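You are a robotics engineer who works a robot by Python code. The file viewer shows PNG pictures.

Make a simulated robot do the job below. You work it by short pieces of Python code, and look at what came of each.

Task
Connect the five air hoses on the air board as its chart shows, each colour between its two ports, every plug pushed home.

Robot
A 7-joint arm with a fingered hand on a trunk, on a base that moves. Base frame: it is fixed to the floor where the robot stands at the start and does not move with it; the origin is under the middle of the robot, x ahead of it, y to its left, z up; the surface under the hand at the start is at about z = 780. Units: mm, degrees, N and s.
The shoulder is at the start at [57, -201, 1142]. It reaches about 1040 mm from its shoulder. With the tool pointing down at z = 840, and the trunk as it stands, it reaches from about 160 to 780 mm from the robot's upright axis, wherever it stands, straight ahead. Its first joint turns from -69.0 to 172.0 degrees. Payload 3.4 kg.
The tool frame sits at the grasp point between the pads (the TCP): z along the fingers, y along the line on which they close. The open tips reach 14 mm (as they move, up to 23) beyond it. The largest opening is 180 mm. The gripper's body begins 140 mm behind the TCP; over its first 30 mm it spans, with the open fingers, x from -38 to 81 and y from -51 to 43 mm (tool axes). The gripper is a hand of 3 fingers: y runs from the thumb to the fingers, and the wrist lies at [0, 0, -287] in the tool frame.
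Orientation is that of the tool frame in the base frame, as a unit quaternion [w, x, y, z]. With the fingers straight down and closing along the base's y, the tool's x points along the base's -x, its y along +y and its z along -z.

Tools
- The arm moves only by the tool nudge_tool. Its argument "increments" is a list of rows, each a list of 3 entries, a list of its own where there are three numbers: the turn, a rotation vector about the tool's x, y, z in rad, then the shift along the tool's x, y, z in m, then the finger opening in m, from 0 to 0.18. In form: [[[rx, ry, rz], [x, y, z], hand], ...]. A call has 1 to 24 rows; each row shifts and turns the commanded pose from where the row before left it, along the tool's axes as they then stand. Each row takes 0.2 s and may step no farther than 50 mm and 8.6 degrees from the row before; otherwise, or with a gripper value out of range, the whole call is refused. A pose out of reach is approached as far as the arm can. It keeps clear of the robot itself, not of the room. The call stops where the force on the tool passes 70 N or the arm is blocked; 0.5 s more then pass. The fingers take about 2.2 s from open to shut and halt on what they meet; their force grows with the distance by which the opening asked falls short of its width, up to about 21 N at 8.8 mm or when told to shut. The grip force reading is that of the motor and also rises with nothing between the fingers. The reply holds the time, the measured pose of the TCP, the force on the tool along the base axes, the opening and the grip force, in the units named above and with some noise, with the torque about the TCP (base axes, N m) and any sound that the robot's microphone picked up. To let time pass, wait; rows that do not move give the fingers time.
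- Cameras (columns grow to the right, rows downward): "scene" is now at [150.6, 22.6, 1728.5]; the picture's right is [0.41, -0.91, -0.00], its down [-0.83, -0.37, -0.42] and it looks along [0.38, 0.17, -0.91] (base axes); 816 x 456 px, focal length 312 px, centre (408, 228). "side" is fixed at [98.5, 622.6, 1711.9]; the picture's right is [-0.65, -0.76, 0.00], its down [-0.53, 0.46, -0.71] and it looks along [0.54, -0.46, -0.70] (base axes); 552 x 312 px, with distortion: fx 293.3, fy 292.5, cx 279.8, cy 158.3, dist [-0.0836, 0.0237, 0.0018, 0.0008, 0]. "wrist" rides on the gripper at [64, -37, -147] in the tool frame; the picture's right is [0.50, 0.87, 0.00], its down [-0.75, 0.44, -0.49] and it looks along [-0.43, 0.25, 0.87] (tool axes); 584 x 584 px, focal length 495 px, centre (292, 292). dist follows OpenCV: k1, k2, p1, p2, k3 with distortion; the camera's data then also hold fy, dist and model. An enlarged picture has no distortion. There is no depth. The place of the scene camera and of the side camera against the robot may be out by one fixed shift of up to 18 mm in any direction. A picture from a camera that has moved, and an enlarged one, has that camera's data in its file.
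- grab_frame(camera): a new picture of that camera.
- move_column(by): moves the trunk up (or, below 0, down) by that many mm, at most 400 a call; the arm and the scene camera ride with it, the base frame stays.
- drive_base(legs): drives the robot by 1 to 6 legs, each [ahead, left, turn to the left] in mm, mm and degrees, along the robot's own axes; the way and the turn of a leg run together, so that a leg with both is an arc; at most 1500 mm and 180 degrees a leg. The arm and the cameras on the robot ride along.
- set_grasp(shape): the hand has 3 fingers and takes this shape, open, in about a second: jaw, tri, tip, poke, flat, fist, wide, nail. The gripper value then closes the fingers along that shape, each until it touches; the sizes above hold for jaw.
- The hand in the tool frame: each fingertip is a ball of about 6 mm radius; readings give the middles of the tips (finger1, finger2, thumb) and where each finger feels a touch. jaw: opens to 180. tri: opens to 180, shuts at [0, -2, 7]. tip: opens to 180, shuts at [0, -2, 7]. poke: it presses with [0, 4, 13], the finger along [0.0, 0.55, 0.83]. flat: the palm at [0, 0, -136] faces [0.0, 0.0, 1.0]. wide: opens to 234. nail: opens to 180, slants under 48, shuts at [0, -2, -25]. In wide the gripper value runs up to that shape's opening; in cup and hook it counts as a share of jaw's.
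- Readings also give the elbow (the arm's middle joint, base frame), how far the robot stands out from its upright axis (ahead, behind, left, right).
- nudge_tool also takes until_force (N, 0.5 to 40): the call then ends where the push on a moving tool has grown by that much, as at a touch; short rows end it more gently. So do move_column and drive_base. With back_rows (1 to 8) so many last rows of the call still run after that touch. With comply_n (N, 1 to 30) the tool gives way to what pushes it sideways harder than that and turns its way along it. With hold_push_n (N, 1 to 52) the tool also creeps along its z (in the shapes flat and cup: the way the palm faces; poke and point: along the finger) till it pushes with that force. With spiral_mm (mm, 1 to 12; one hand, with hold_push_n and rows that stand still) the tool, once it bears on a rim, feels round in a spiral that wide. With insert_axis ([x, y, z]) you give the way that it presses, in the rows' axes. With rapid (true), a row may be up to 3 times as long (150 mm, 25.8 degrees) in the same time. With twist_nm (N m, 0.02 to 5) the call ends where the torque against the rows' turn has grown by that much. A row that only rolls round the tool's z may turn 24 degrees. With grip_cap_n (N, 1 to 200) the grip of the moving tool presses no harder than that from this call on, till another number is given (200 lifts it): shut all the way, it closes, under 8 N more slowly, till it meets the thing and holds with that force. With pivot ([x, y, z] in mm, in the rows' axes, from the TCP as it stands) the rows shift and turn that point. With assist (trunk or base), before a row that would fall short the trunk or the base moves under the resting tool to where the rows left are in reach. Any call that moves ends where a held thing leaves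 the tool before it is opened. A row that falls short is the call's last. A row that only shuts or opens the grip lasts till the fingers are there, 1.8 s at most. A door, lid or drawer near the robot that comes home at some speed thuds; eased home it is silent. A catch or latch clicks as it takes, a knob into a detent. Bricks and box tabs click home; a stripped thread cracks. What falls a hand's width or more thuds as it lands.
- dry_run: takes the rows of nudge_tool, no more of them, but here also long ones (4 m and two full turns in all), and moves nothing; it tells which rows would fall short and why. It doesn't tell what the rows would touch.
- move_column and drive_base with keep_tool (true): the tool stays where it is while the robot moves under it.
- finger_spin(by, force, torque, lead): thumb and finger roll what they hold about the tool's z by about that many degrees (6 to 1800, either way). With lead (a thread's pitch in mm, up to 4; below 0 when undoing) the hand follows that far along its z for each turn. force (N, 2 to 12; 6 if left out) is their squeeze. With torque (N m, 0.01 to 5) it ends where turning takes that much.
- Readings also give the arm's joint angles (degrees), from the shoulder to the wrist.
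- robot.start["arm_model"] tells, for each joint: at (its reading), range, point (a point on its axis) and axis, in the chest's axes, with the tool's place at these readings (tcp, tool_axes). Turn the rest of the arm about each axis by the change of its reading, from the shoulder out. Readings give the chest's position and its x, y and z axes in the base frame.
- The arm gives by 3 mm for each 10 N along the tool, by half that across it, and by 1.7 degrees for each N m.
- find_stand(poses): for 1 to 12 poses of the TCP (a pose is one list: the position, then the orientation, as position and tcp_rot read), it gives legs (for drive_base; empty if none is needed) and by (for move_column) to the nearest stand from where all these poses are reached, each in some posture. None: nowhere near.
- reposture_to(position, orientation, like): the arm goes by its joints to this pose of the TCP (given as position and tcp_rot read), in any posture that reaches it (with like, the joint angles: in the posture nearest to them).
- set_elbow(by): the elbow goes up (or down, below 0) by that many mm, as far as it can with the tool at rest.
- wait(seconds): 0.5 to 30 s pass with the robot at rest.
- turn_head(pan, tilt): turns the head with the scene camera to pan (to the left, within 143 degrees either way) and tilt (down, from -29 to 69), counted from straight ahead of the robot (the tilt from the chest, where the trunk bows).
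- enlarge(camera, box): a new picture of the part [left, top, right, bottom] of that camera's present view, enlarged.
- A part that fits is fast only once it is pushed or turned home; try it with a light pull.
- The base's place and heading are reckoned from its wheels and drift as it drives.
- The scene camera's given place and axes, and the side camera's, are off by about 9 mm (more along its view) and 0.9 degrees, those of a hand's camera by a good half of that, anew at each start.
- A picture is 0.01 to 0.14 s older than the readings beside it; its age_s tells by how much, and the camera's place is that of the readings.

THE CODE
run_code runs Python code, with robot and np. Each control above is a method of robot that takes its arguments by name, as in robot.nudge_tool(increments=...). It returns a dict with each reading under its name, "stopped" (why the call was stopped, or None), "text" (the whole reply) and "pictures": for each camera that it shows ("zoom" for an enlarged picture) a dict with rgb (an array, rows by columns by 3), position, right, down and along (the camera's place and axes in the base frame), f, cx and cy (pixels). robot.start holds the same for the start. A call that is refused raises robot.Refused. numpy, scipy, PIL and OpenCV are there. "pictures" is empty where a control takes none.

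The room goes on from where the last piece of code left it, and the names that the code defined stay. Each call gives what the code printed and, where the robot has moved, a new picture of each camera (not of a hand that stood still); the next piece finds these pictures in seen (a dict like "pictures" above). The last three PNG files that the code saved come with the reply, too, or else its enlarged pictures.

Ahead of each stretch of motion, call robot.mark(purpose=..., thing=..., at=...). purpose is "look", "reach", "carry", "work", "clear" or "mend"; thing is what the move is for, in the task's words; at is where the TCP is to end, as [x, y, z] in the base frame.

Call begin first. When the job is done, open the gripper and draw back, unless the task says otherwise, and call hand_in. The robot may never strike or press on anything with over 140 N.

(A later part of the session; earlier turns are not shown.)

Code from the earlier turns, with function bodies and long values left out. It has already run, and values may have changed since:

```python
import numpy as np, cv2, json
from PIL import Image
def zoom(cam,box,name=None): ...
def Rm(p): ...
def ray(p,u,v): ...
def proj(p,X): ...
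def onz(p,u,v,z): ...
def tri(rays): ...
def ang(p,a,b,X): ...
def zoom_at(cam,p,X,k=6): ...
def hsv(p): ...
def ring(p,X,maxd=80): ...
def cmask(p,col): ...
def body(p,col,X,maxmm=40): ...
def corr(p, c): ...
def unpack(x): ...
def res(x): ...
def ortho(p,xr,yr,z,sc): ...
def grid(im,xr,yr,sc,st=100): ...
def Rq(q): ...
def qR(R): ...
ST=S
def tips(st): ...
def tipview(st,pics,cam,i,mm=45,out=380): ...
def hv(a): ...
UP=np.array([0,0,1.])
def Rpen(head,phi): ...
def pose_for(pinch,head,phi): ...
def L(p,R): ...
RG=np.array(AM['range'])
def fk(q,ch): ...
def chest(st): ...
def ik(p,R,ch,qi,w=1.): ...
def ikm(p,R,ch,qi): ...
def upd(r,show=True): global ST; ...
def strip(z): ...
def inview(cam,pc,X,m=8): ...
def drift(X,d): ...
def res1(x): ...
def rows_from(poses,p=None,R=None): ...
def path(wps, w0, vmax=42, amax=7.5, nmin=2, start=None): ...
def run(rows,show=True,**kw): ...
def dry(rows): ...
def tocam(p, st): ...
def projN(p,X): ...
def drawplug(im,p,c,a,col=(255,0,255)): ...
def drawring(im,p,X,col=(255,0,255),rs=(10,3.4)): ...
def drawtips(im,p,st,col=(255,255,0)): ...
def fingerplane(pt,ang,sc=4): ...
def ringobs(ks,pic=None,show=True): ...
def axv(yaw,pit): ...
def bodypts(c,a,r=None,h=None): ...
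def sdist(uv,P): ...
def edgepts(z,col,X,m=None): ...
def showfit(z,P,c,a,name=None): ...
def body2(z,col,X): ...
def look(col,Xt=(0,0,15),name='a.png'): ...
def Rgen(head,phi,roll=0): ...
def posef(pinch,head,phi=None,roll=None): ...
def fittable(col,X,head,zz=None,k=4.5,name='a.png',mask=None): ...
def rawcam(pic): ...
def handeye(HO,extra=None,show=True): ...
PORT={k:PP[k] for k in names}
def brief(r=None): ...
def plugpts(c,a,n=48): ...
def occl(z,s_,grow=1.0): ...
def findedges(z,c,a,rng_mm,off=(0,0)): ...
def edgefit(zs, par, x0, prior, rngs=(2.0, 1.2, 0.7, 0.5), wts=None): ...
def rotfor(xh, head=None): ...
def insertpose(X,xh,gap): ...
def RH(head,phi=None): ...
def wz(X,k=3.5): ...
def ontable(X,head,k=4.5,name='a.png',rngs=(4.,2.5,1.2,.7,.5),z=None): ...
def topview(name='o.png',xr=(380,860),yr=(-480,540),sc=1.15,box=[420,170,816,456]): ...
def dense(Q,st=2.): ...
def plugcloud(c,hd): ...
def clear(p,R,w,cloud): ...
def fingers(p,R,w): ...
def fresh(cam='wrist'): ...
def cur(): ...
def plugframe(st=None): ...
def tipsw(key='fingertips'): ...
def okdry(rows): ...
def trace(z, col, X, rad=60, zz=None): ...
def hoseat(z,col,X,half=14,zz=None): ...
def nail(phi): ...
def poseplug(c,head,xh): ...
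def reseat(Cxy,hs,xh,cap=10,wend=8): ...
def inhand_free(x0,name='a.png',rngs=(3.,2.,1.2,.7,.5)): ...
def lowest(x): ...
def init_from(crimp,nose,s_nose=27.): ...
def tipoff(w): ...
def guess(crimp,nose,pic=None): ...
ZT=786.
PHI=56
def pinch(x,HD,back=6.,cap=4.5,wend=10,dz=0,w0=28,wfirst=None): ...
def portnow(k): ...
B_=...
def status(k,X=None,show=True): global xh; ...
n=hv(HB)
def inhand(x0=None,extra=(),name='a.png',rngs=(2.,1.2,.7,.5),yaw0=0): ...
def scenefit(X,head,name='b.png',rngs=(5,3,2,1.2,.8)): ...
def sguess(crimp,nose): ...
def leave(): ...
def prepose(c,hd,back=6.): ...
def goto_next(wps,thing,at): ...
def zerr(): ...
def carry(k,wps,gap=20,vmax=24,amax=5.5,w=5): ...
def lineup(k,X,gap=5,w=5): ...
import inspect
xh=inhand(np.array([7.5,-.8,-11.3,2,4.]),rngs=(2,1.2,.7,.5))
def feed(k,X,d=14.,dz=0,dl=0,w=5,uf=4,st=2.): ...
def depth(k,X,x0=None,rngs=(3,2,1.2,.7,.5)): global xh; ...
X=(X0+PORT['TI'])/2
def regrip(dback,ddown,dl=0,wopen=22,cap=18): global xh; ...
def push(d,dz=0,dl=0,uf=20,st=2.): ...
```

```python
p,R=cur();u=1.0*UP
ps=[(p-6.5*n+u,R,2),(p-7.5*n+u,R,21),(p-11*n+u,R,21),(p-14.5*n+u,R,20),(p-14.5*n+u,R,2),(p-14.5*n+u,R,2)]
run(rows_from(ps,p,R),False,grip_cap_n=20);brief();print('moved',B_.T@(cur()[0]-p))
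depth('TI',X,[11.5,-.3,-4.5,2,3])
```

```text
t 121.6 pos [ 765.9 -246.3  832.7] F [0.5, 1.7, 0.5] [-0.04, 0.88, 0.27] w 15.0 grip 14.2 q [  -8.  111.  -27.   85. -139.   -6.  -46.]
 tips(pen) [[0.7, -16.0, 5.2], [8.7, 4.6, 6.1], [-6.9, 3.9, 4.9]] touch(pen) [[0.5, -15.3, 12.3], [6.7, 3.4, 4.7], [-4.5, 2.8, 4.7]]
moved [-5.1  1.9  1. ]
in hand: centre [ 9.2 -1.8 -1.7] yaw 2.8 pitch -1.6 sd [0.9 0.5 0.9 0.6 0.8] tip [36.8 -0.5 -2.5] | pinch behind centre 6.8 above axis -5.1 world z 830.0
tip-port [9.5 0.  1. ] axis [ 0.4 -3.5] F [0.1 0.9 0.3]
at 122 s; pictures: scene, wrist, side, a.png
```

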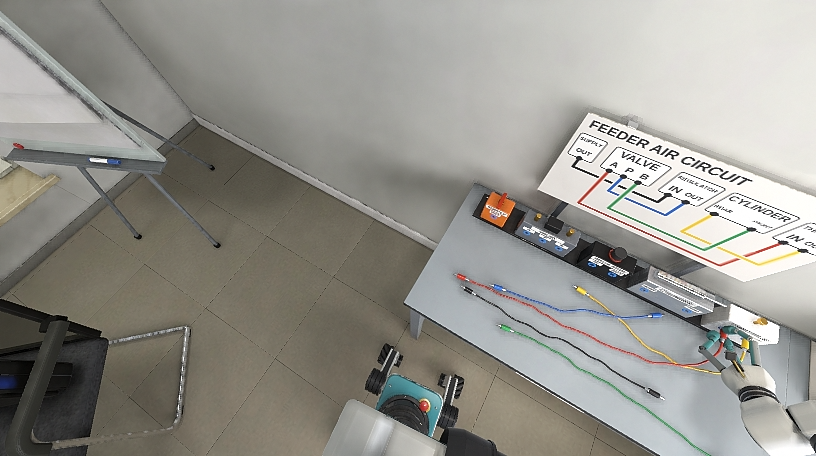

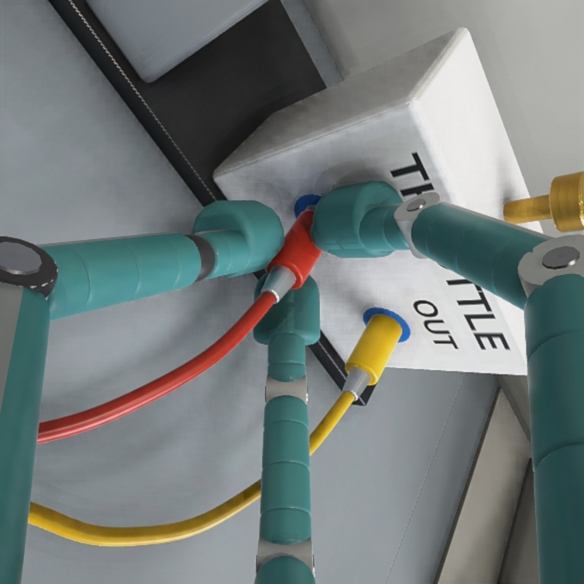

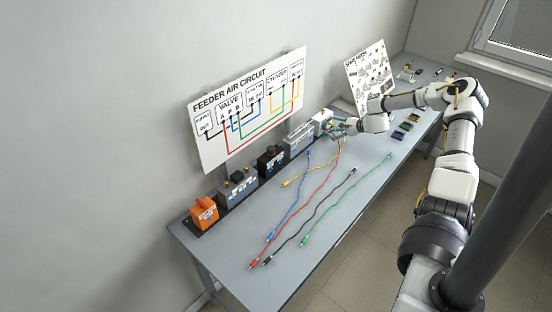

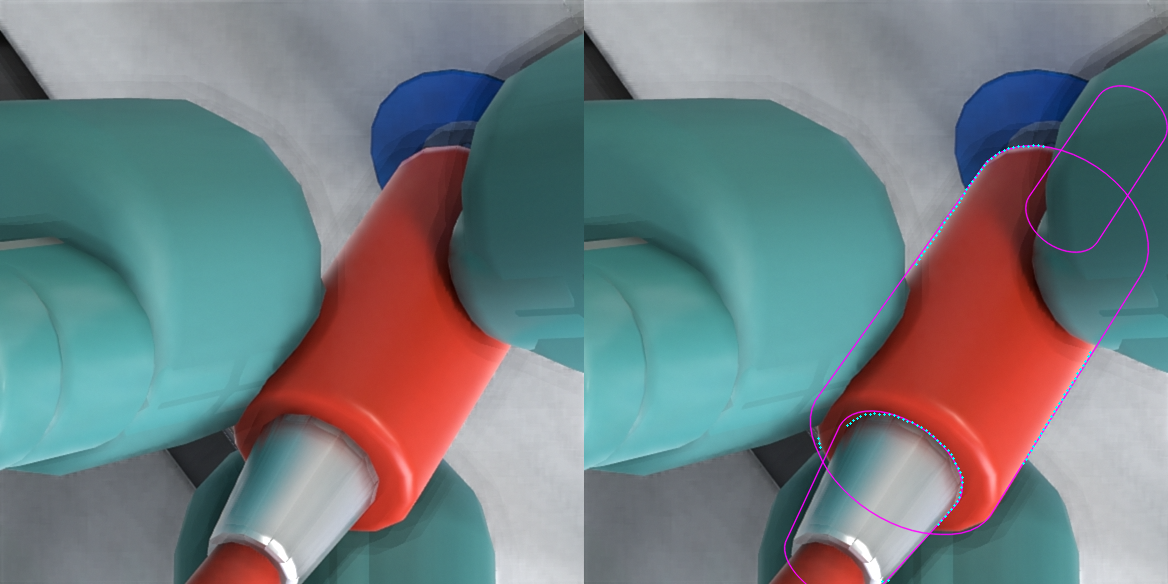

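```python
push(17.,dz=-.5,dl=0,uf=26);depth('TI',X);print(B_.T@np.array(ST['wrist_torque'])*1000)
```

```text
t 123.8 pos [ 773.6 -245.5  834. ] F [-20.0, 1.3, 6.6]  w 16.4 grip 19.6 q [ -13.  111.  -22.   83. -139.   -6.  -45.]
 tips(pen) [[1.9, -13.5, 3.8], [6.5, 9.2, 6.2], [-8.5, 4.1, 5.9]] touch(pen) [[0.2, -12.3, 9.8], [4.9, 6.5, 4.0], [-5.1, 2.6, 4.4]]
 >> heard: snap
moved [7.9 0.4 1.6]
in hand: centre [4.6 0.5 0.9] yaw 4.4 pitch 5.2 sd [0.9 0.5 0.9 0.9 1.2] tip [32.   2.6  3.4] | pinch behind centre 4.1 above axis -9.4 world z 834.3
tip-port [12.9  3.7  8.7] axis [1.9 3.4] F [-19.7   3.9   6.6]
[ -32.5 -247.9   60. ]
at 124 s; pictures: scene, wrist, side, a.png
```

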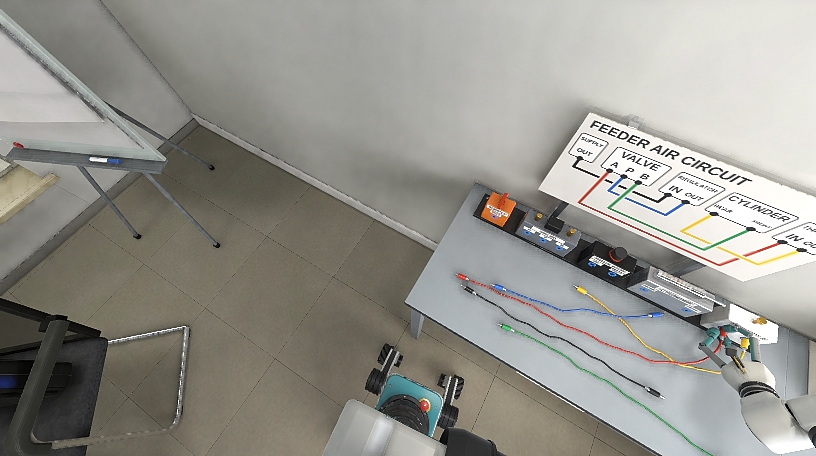

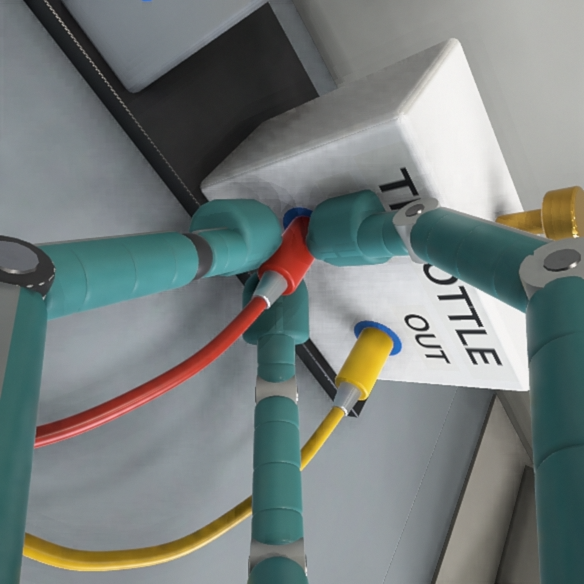

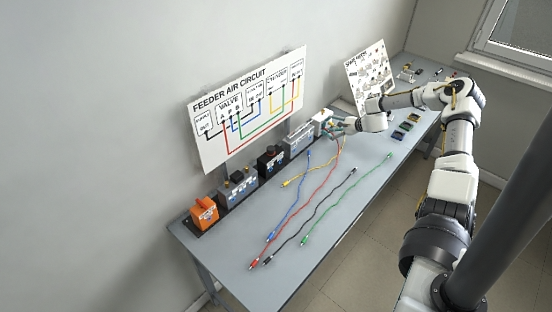

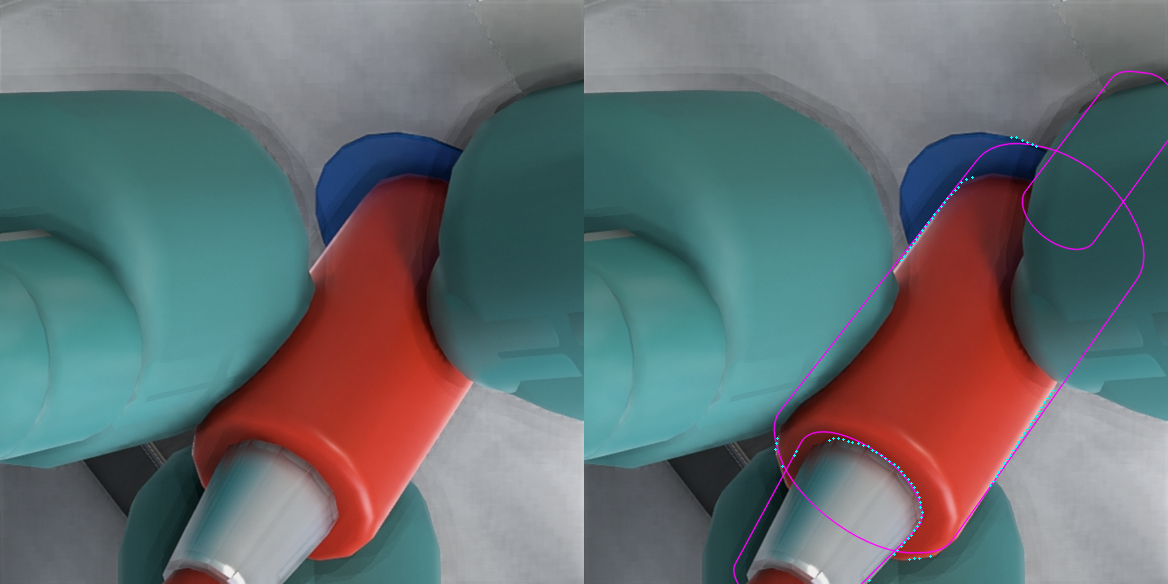

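```python
def pull(d,dz=0,dl=0):
    p,R=cur();e=dz*UP+dl*B_[:,1]
    rows=rows_from([(p-d*f*n+e*min(1,f*1.5),R,2) for f in (.3,.6,.85,1,1,1,1)],p,R)
    run(rows,False);brief();print('moved',B_.T@(cur()[0]-p),'F',B_.T@np.array(ST.get('mean force',ST['contact_force'])))
pull(15.,dz=1.,dl=.5)
Image.fromarray(zoom('wrist',[218,180,338,300])['rgb']).save('a.png')
topview('o.png',xr=(420,720),yr=(40,460),sc=2.6,box=[440,240,640,352])
```

```text
t 125.2 pos [ 769.9 -245.4  833.1] F [7.0, 2.0, 0.1] [5.55, 1.55, 0.19] w 15.3 grip 19.6 q [  -8.  111.  -26.   85. -139.   -6.  -46.]
 tips(pen) [[1.5, -15.5, 5.2], [7.6, 7.0, 6.4], [-7.3, 4.0, 5.2]] touch(pen) [[-0.1, -12.8, 10.6], [5.2, 4.4, 5.5], [-3.9, 2.9, 5.6]]
moved [-4.1 -0.4 -1.5] F [5.7 0.8 0.2]
at 125 s; pictures: scene, wrist, side, a.png, o.png
```

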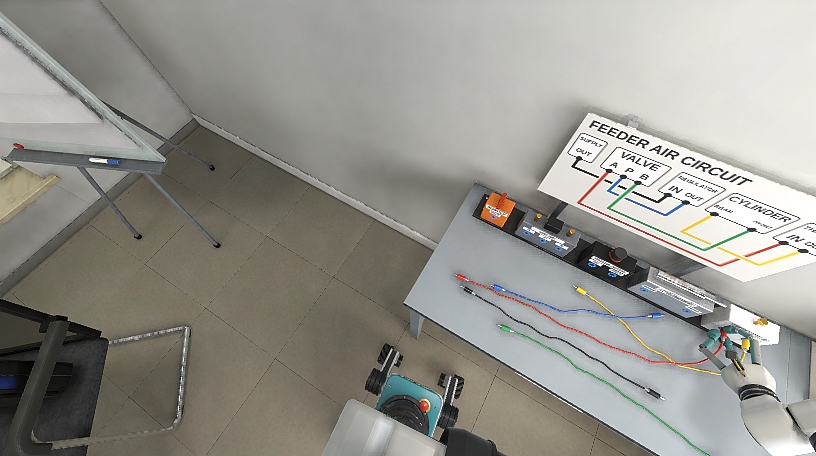

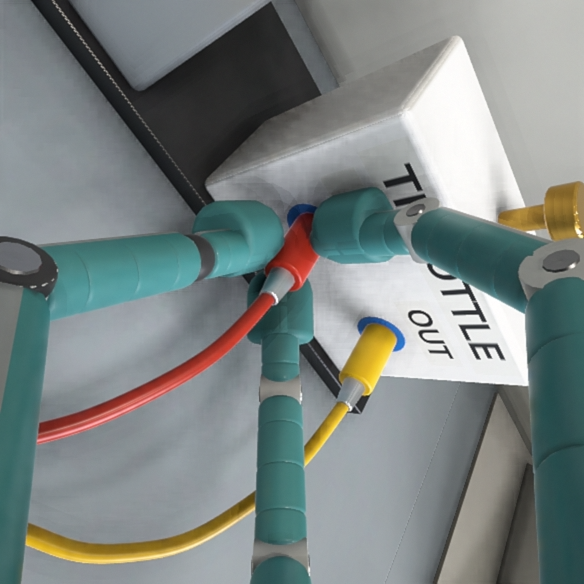

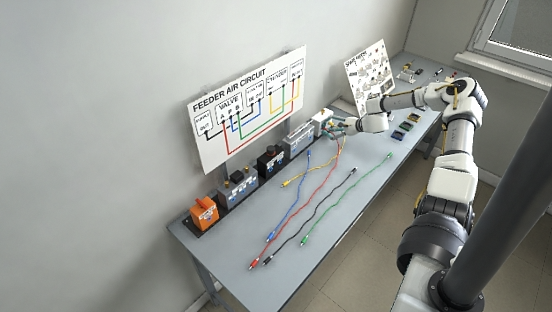

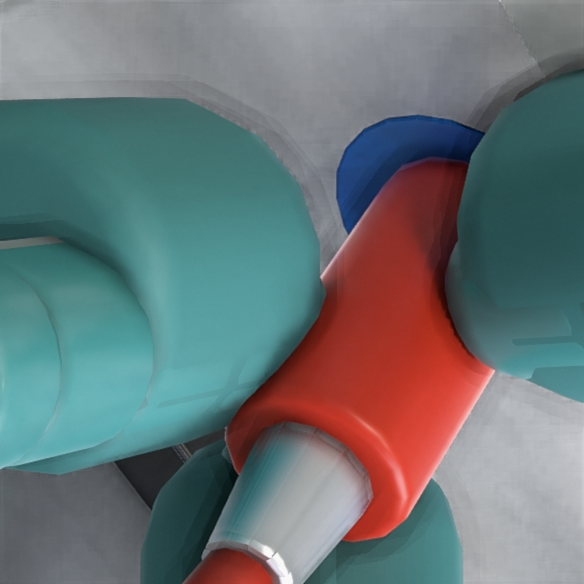

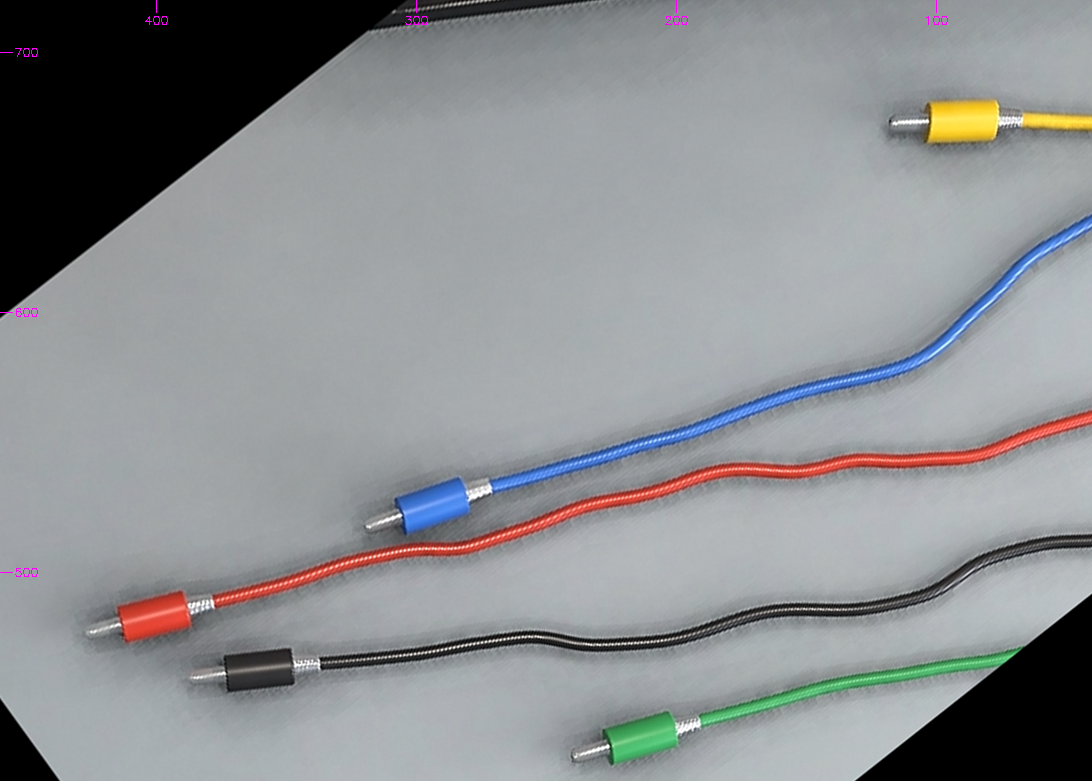

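```python
xb=scenefit(np.array([524.,292.]),106)
pre,Rg=prepose(xb,xb[3]);print(pre)
lv=leave();p,R=cur()
wps=[(np.array([690.,-190,885]),RH(25),28),(np.array([590.,60,875]),RH(70),28),(np.array([540.,215,840]),RH(100),28),(pre,Rg,28)]
r1=rows_from(lv);r2=path(wps,28,start=lv[-1][:2]);print(len(r1),len(r2))
print(robot.dry_run(increments=(r1+r2)[:24])['text'])
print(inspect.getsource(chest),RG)
```

```text
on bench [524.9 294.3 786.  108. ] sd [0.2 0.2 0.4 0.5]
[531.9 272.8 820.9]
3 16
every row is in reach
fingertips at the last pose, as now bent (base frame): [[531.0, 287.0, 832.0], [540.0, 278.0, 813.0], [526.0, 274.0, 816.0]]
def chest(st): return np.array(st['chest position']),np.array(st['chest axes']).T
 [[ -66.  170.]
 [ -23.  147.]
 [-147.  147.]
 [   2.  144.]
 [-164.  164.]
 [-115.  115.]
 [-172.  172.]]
at 125 s; pictures: scene, wrist, side, b.png
```

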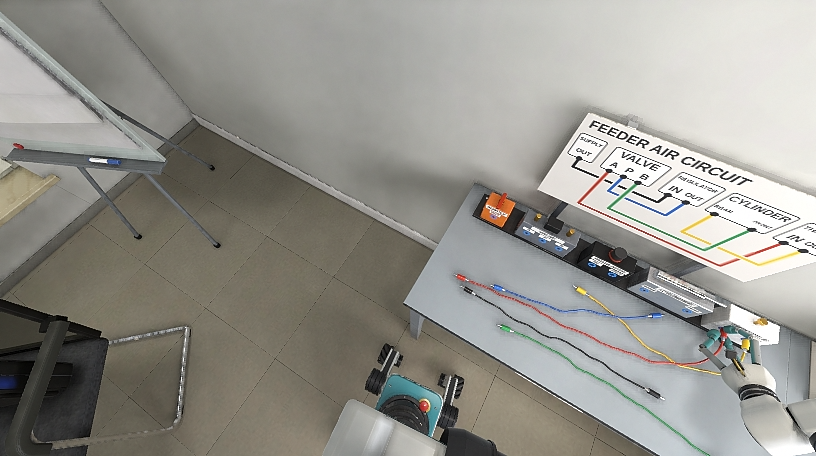

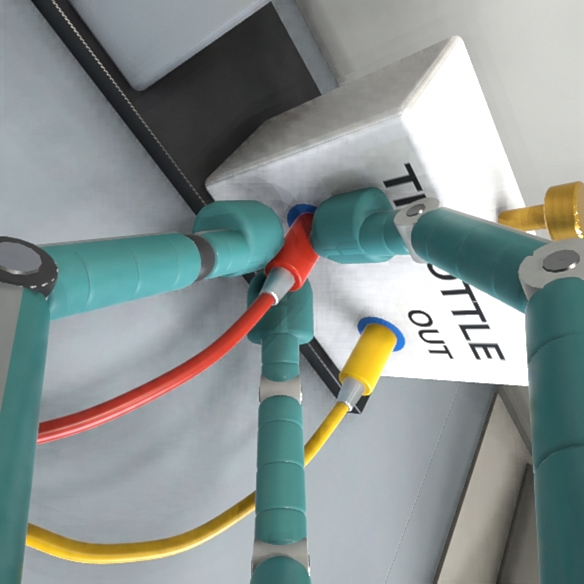

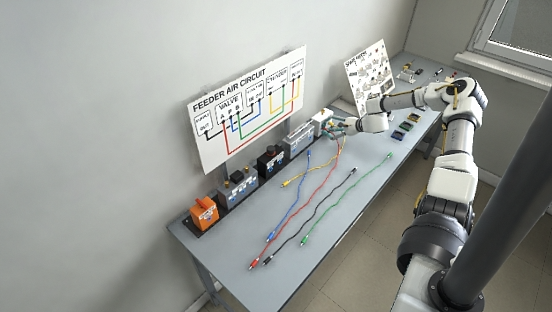

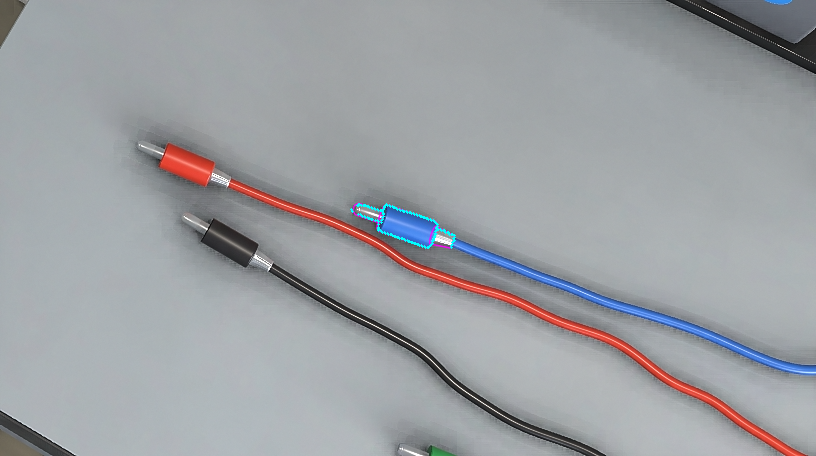

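```python
goto_next(wps,('red hose plug in THROTTLE IN','blue hose, left plug'),[527,288,797])
xy=ontable(xb[:3],xb[3],rngs=(6,4,2.5,1.2,.7,.5))
```

```text
t 132.2 pos [533.7 274.  823. ] F [0.7, -0.2, -0.4]  w 28.3 grip 0.1 q [ -49.  144.   12.  100. -152.  -50.  -73.]
 tips(pen) [[-0.0, -20.7, 6.9], [17.6, 10.6, 7.1], [-17.6, 9.9, 6.8]] touch(pen) []
on bench [527.5 296.8 785.6 108.3] sd [0.1 0.4 0.4 0.2]
at 132 s; pictures: scene, wrist, side, a.png
```

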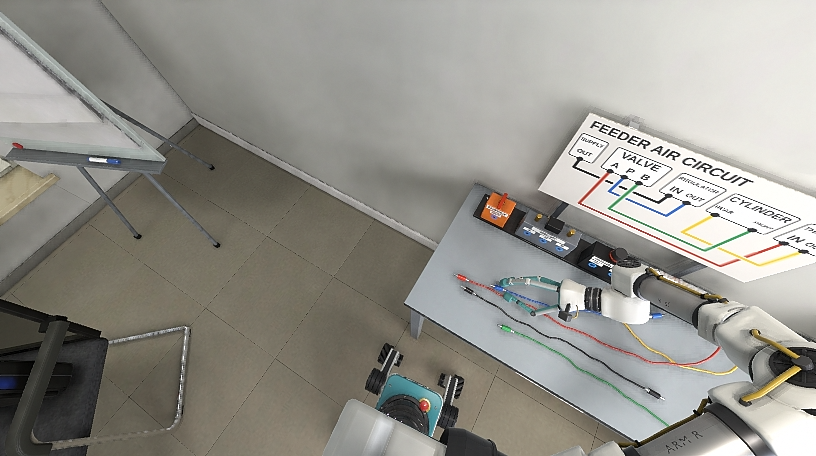

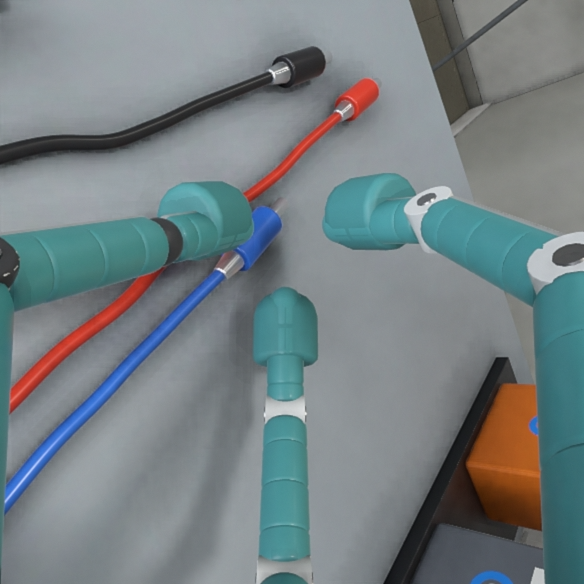

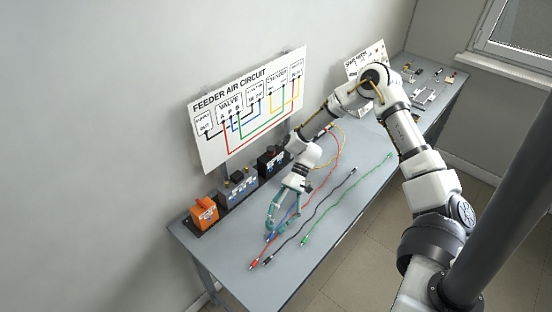

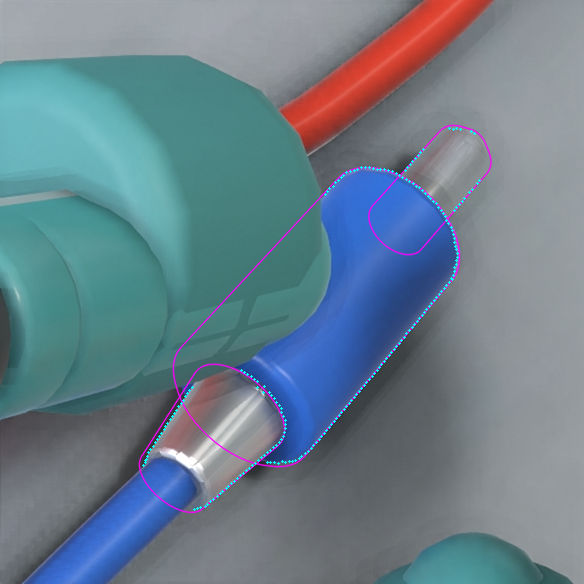

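```python
def pinchpose(c,hd,back=6.,dz=0):
    zt=ZT-7+nail(PHI)+dz
    return posef(np.r_[c[:2],zt-.3]-back*hv(hd),hd)
ze=zerr();print(ze)
hd=xy[3];rt=-hv(hd+90)
p0,R0_=pinchpose(xy,hd,7.,dz=5.5+.8-ze)
p1,R1_=pinchpose(xy[:3]+16*rt,hd-3,7.5,dz=5.5+.8-ze)
p2,R2_=pinchpose(xy[:3]+36*rt,hd-7,9,dz=5.5+.8-ze)
rows=rows_from([(p0+10*UP-4*hv(hd),R0_,26),(p0+3*UP,R0_,24),(p0+3*rt,R0_,23),((p0+p1)/2+2*rt,R1_,23),(p1+3*rt,R1_,23),((p1+p2)/2+2*rt,R2_,23),(p2,R2_,23)])
robot.mark(purpose='reach',thing='blue hose, left plug',at=[float(a) for a in p2])
if okdry(rows):
    run(rows,False);brief();print(tipsw(),p2,cur()[0])
    xy2=ontable(xy[:3]+31*rt-2*hv(hd),hd-7,rngs=(8,6,4,2.5,1.2,.7,.5))
```

```text
0.6042823349017112
t 134.1 pos [562.6 296.2 803.7] F [-0.7, -0.6, 0.6]  w 23.3 grip 0.0 q [ -53.  143.   16.   98. -148.  -44.  -74.]
 tips(pen) [[0.5, -18.1, 7.0], [15.3, 8.6, 7.8], [-15.8, 8.9, 6.4]] touch(pen) []
[[560.4 312.3 814.3]
 [577.6 301.2 791.7]
 [547.3 294.  792.3]] [563.8 297.6 803. ] [562.9 296.6 803.2]
on bench [558.5 304.9 785.5  96.5] sd [0.1 0.3 0.3 0.2]
at 134 s; pictures: scene, wrist, side, a.png
```

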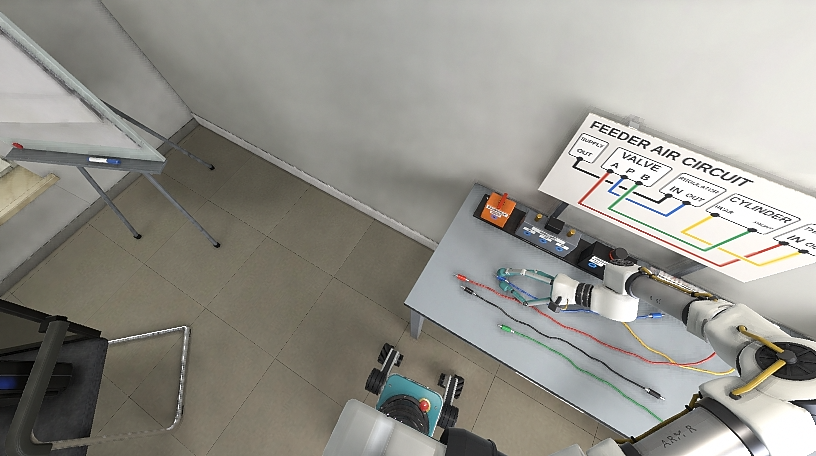

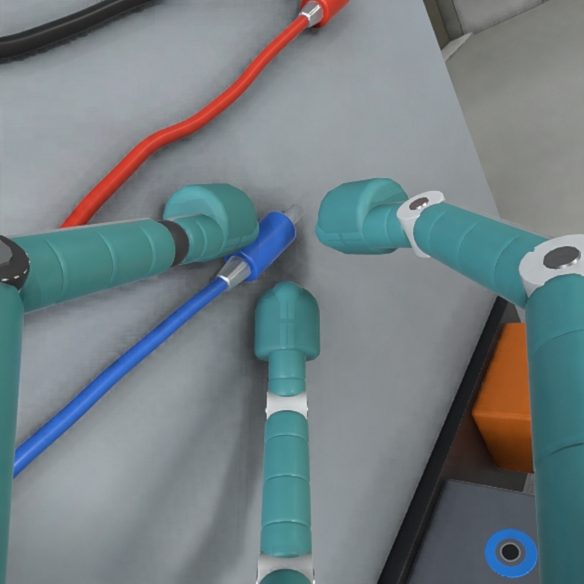

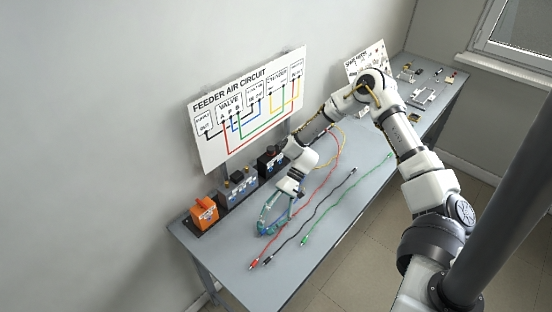

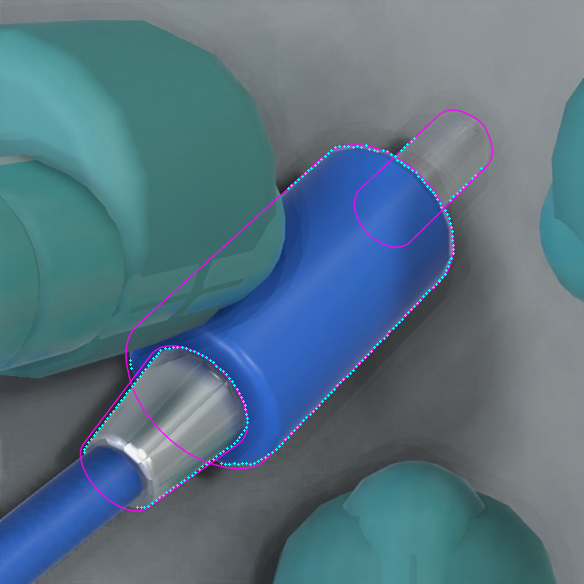

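```python
def pinchlow(x,HD,back=6.,cap=4.5,wend=10,dz=0,lat=0):
    pg,Rg=pinchpose(np.r_[x[:2],0]+lat*hv(HD+90),HD,back,dz)
    rows=rows_from([(pg+3*UP,Rg,23),(pg+1.1*UP,Rg,23),(pg,Rg,19),(pg-.6*UP,Rg,wend),(pg-.6*UP,Rg,wend),(pg-.6*UP,Rg,wend)])
    run(rows,False,grip_cap_n=cap);brief()
    if ST['stopped'] and ST['grasp_force']<1:
        run(rows_from([(pg,Rg,wend)]*3),False);brief()
    print('aim',pg-.6*UP,'at',cur()[0],'tips z',tipsw()[:,2])
robot.mark(purpose='reach',thing='blue hose, left plug',at=[559,299,796])
pinchlow(xy2,xy2[3],dz=-.8-zerr(),lat=-1.)
xh=inhand(yaw0=0,rngs=(3,2,1.2,.7,.5))
```

```text
t 136.2 pos [560.  297.6 796.1] F [-0.4, 0.5, 1.3] [-0.09, -0.03, 0.34] w 15.5 grip 3.3 q [ -53.  141.   16.  101. -145.  -38.  -75.]
 tips(pen) [[0.1, -7.8, 5.1], [12.6, 6.4, 7.3], [-12.1, 6.9, 6.1]] touch(pen) [None, [7.0, 6.5, 7.0], [-7.7, 7.2, 7.9]]
aim [560.3 297.3 795.6] at [559.2 296.9 795.1] tips z [798.7 785.8 785.9]
in hand: centre [  9.4  -1.1 -10.7] yaw 2.1 pitch 0.2 sd [0.8 0.4 0.9 0.5 0.9] tip [ 37.   -0.1 -10.6] | pinch behind centre 7.5 above axis 1.5 world z 784.3
at 136 s; pictures: scene, wrist, side, a.png
```

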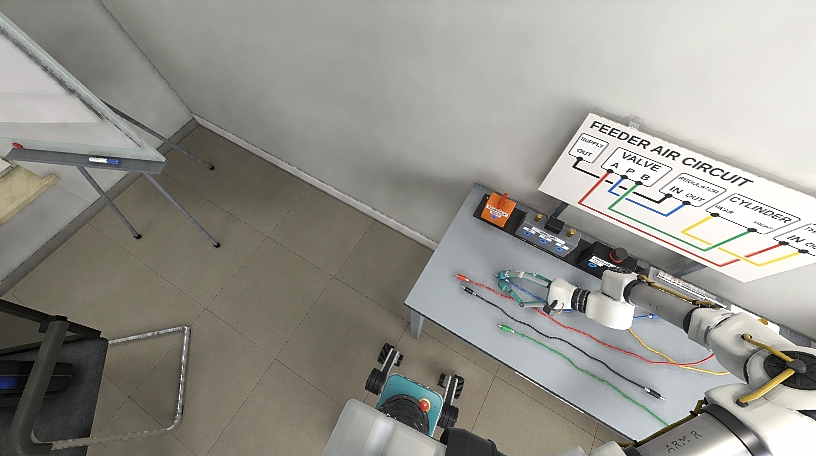

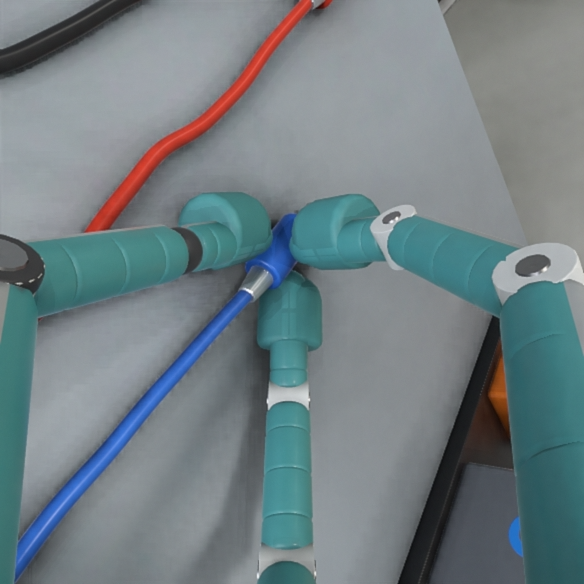

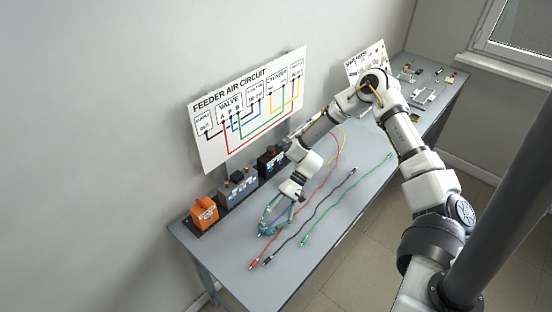

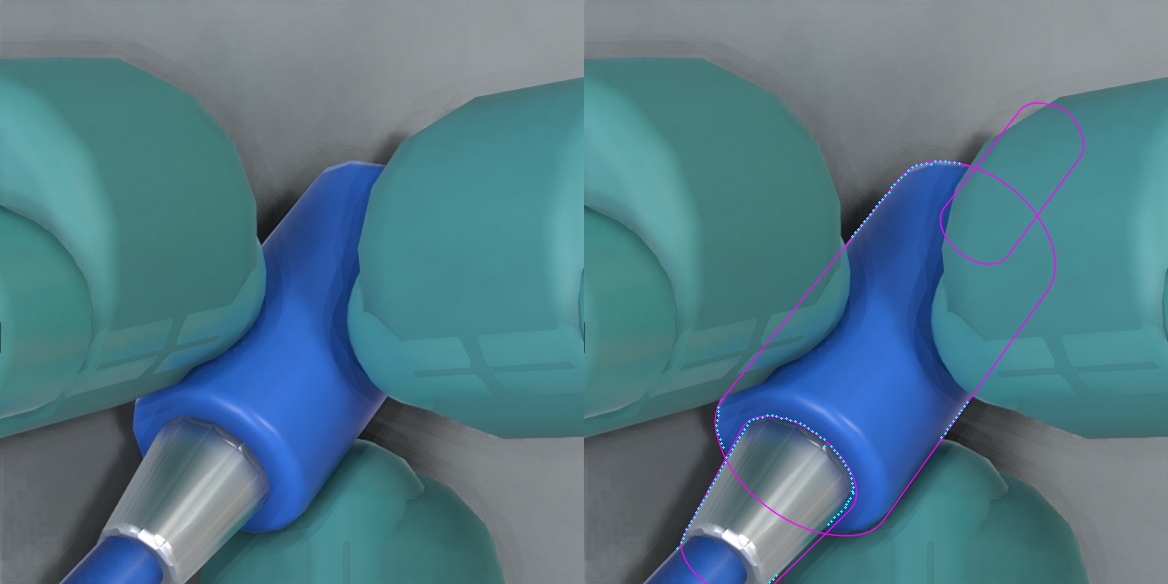

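```python
p,R=cur()
W1=[(p+[0,0,14],R,5),(np.array([568.,280,880]),RH(99,PHI+8),5),(np.array([580.,262,960]),RH(101,PHI+20),5)]
W2=[(np.array([590.,246,1060]),RH(103,PHI+30),5),(np.array([590.,248,1135]),RH(104,PHI+35),5)]
W3=[(np.array([560.,340,1140]),RH(104,PHI+35),5)]
pi,Ri=insertpose(PORT['P'],xh,20)
W4=[(np.array([545.,375,1020]),RH(90,PHI+24),5),(np.array([570.,380,920]),RH(60,PHI+10),5),(np.array([625.,320,865]),RH(25,PHI+2),5),(pi,Ri,5)]
print(robot.dry_run(increments=rows_from(W1+W2+W3+W4+[insertpose(PORT['P'],xh,-20)+(5,)]))['text'])
print(pi)
topview()
```

```text
every row is in reach
fingertips at the last pose, as now bent (base frame): [[718.0, 269.0, 844.0], [713.0, 257.0, 831.0], [710.0, 279.0, 831.0]]
[669.  262.6 838.7]
at 136 s; pictures: scene, wrist, side, o.png
```

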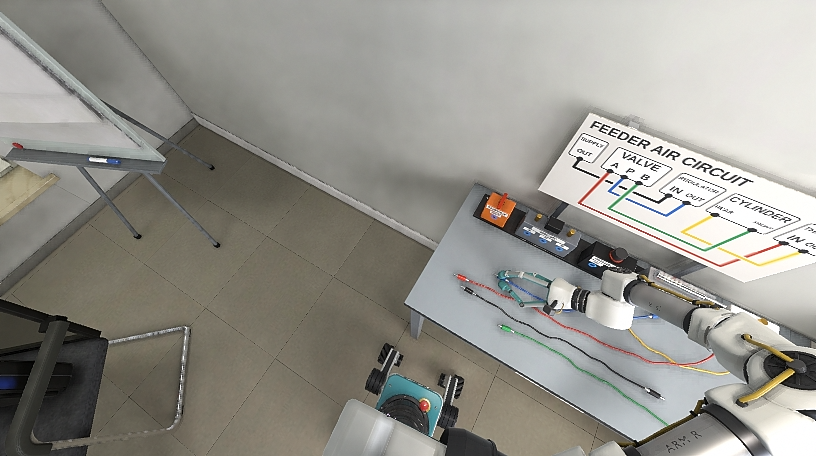

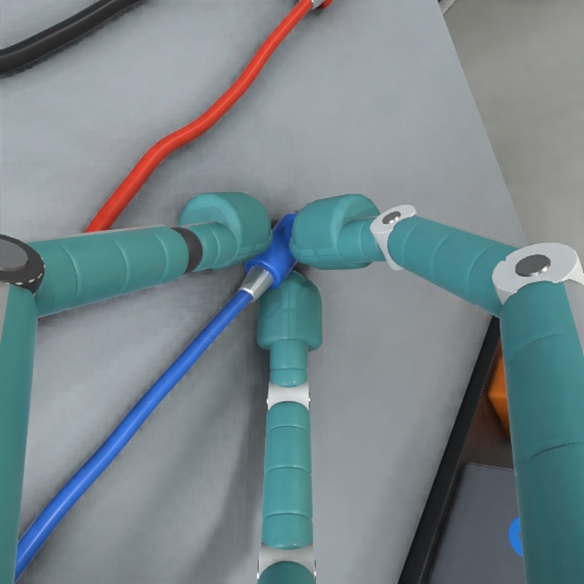

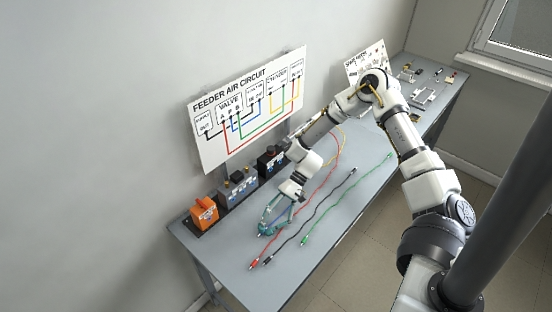

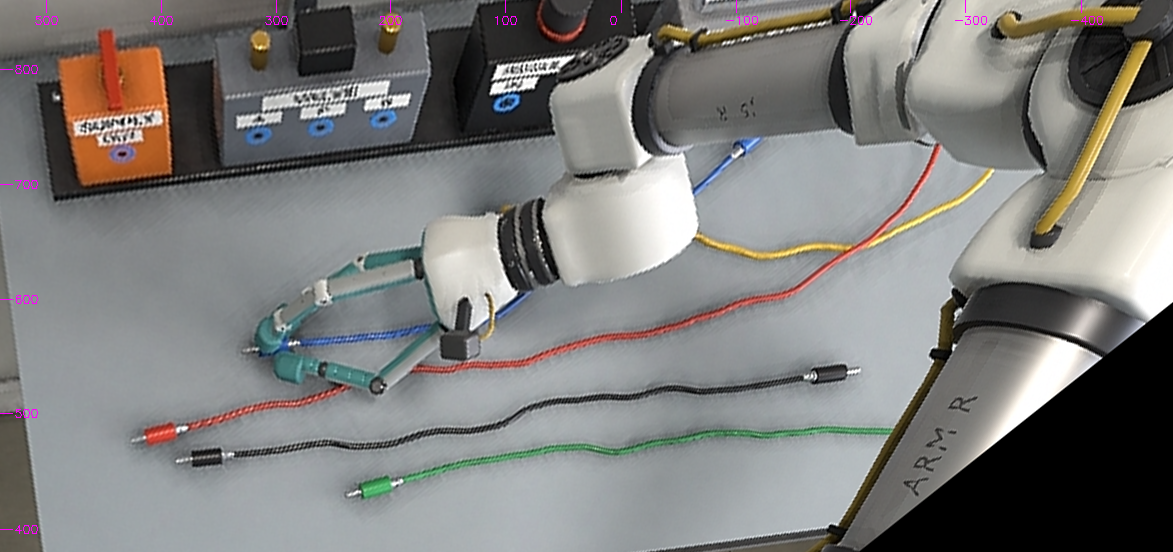

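```python
robot.mark(purpose='carry',thing='blue hose, left plug',at=[float(a) for a in pi])
rows=path(W1,5,vmax=26,amax=5.5);print(len(rows))
if okdry(rows):
    run(rows,False);brief();print(ST['elbow'])
    xh1=inhand(xh)
    Image.fromarray(zoom('side',[240,120,360,280])['rgb']).save('s.png')
```

```text
8
t 138.5 pos [580.6 260.  961.8] F [1.0, -0.1, -0.3]  w 14.1 grip 4.4 q [ -42.  132.   14.   94. -148.  -66.  -67.]
 tips(pen) [[-0.9, -6.4, 4.3], [10.7, 6.5, 7.4], [-11.6, 6.8, 7.2]] touch(pen) [[-0.3, -1.9, 8.7], [7.5, 6.3, 6.6], [-6.6, 6.0, 7.7]]
[409.2, -111.2, 1300.7]
in hand: centre [  9.   -1.  -10.4] yaw -0.7 pitch 3.2 sd [1.  0.5 1.2 0.5 1.2] tip [36.6 -1.4 -8.8] | pinch behind centre 6.7 above axis 1.1 world z 954.2
at 141 s; pictures: scene, wrist, side, a.png, s.png
```

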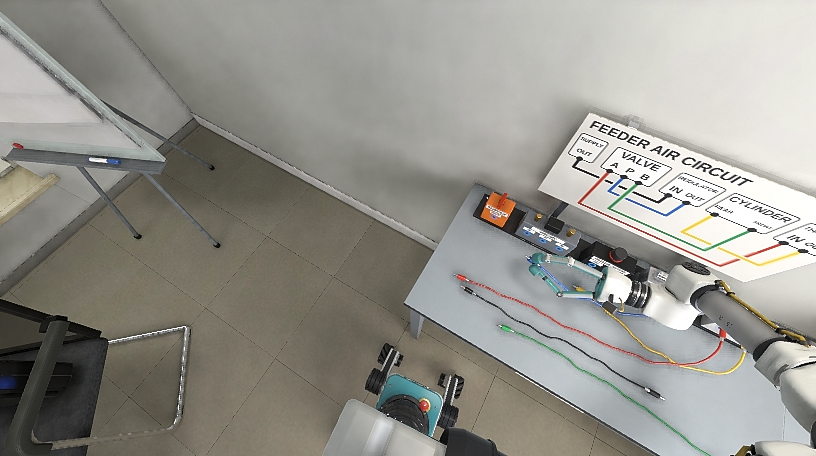

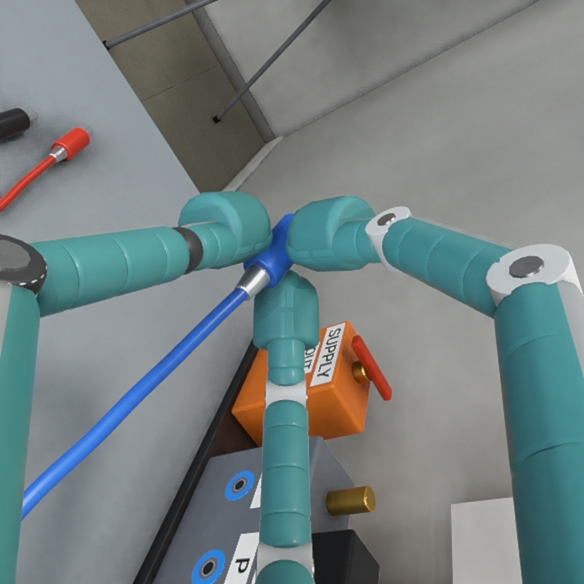

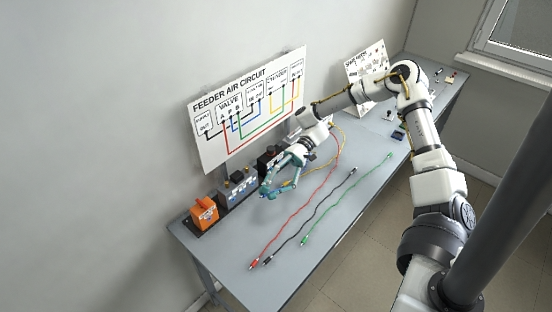

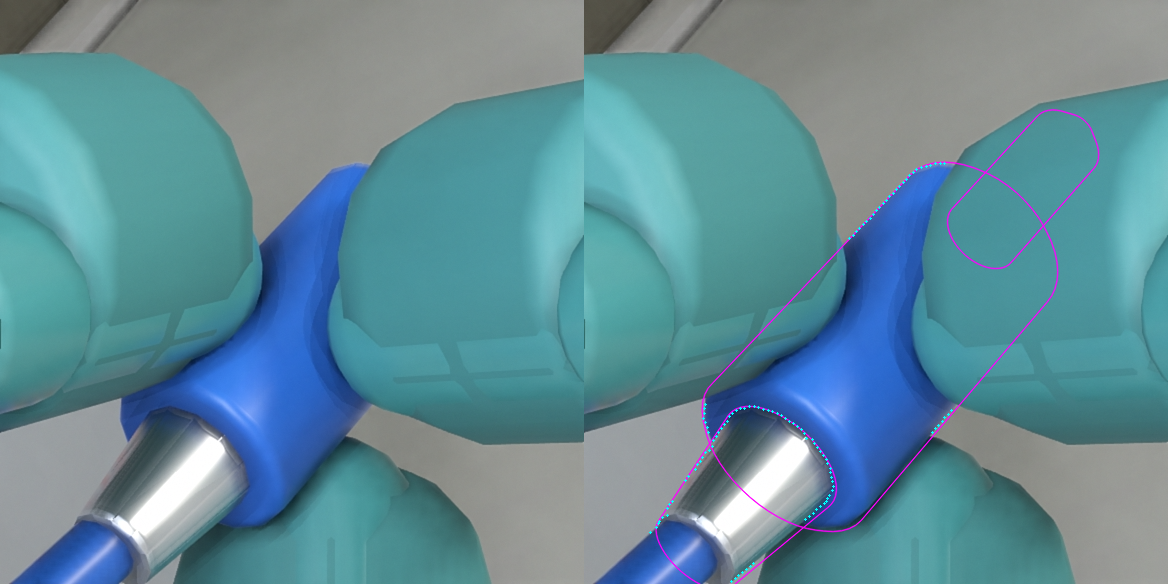

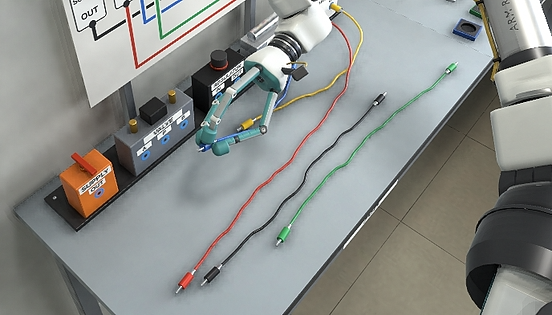

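```python
rows=path(W2,5,vmax=26,amax=5.5);print(len(rows))
if okdry(rows):
    run(rows,False);brief();print(ST['elbow'])
    xh1=inhand(xh1)
    Image.fromarray(zoom('side',[250,110,360,220])['rgb']).save('s.png')
    Image.fromarray(zoom('scene',[550,260,710,360])['rgb']).save('c.png')
```

```text
8
t 147.0 pos [ 589.3  247.7 1136. ] F [-0.3, -1.2, 0.4]  w 13.2 grip 4.0 q [ -31.  128.   17.   90. -143.  -79.  -54.]
 tips(pen) [[0.3, -6.3, 4.8], [11.4, 7.2, 7.5], [-11.6, 6.8, 7.2]] touch(pen) [[-0.6, -1.7, 9.8], [7.1, 6.5, 7.0], [-7.0, 5.9, 7.0]]
[369.8, -142.6, 1324.5]
in hand: centre [  9.3  -0.8 -10.9] yaw 0.4 pitch 2.8 sd [1.1 0.5 1.2 0.5 1.2] tip [36.9 -0.6 -9.6] | pinch behind centre 7.1 above axis 1.3 world z 1131.5
at 149 s; pictures: scene, wrist, side, a.png, s.png, c.png
```

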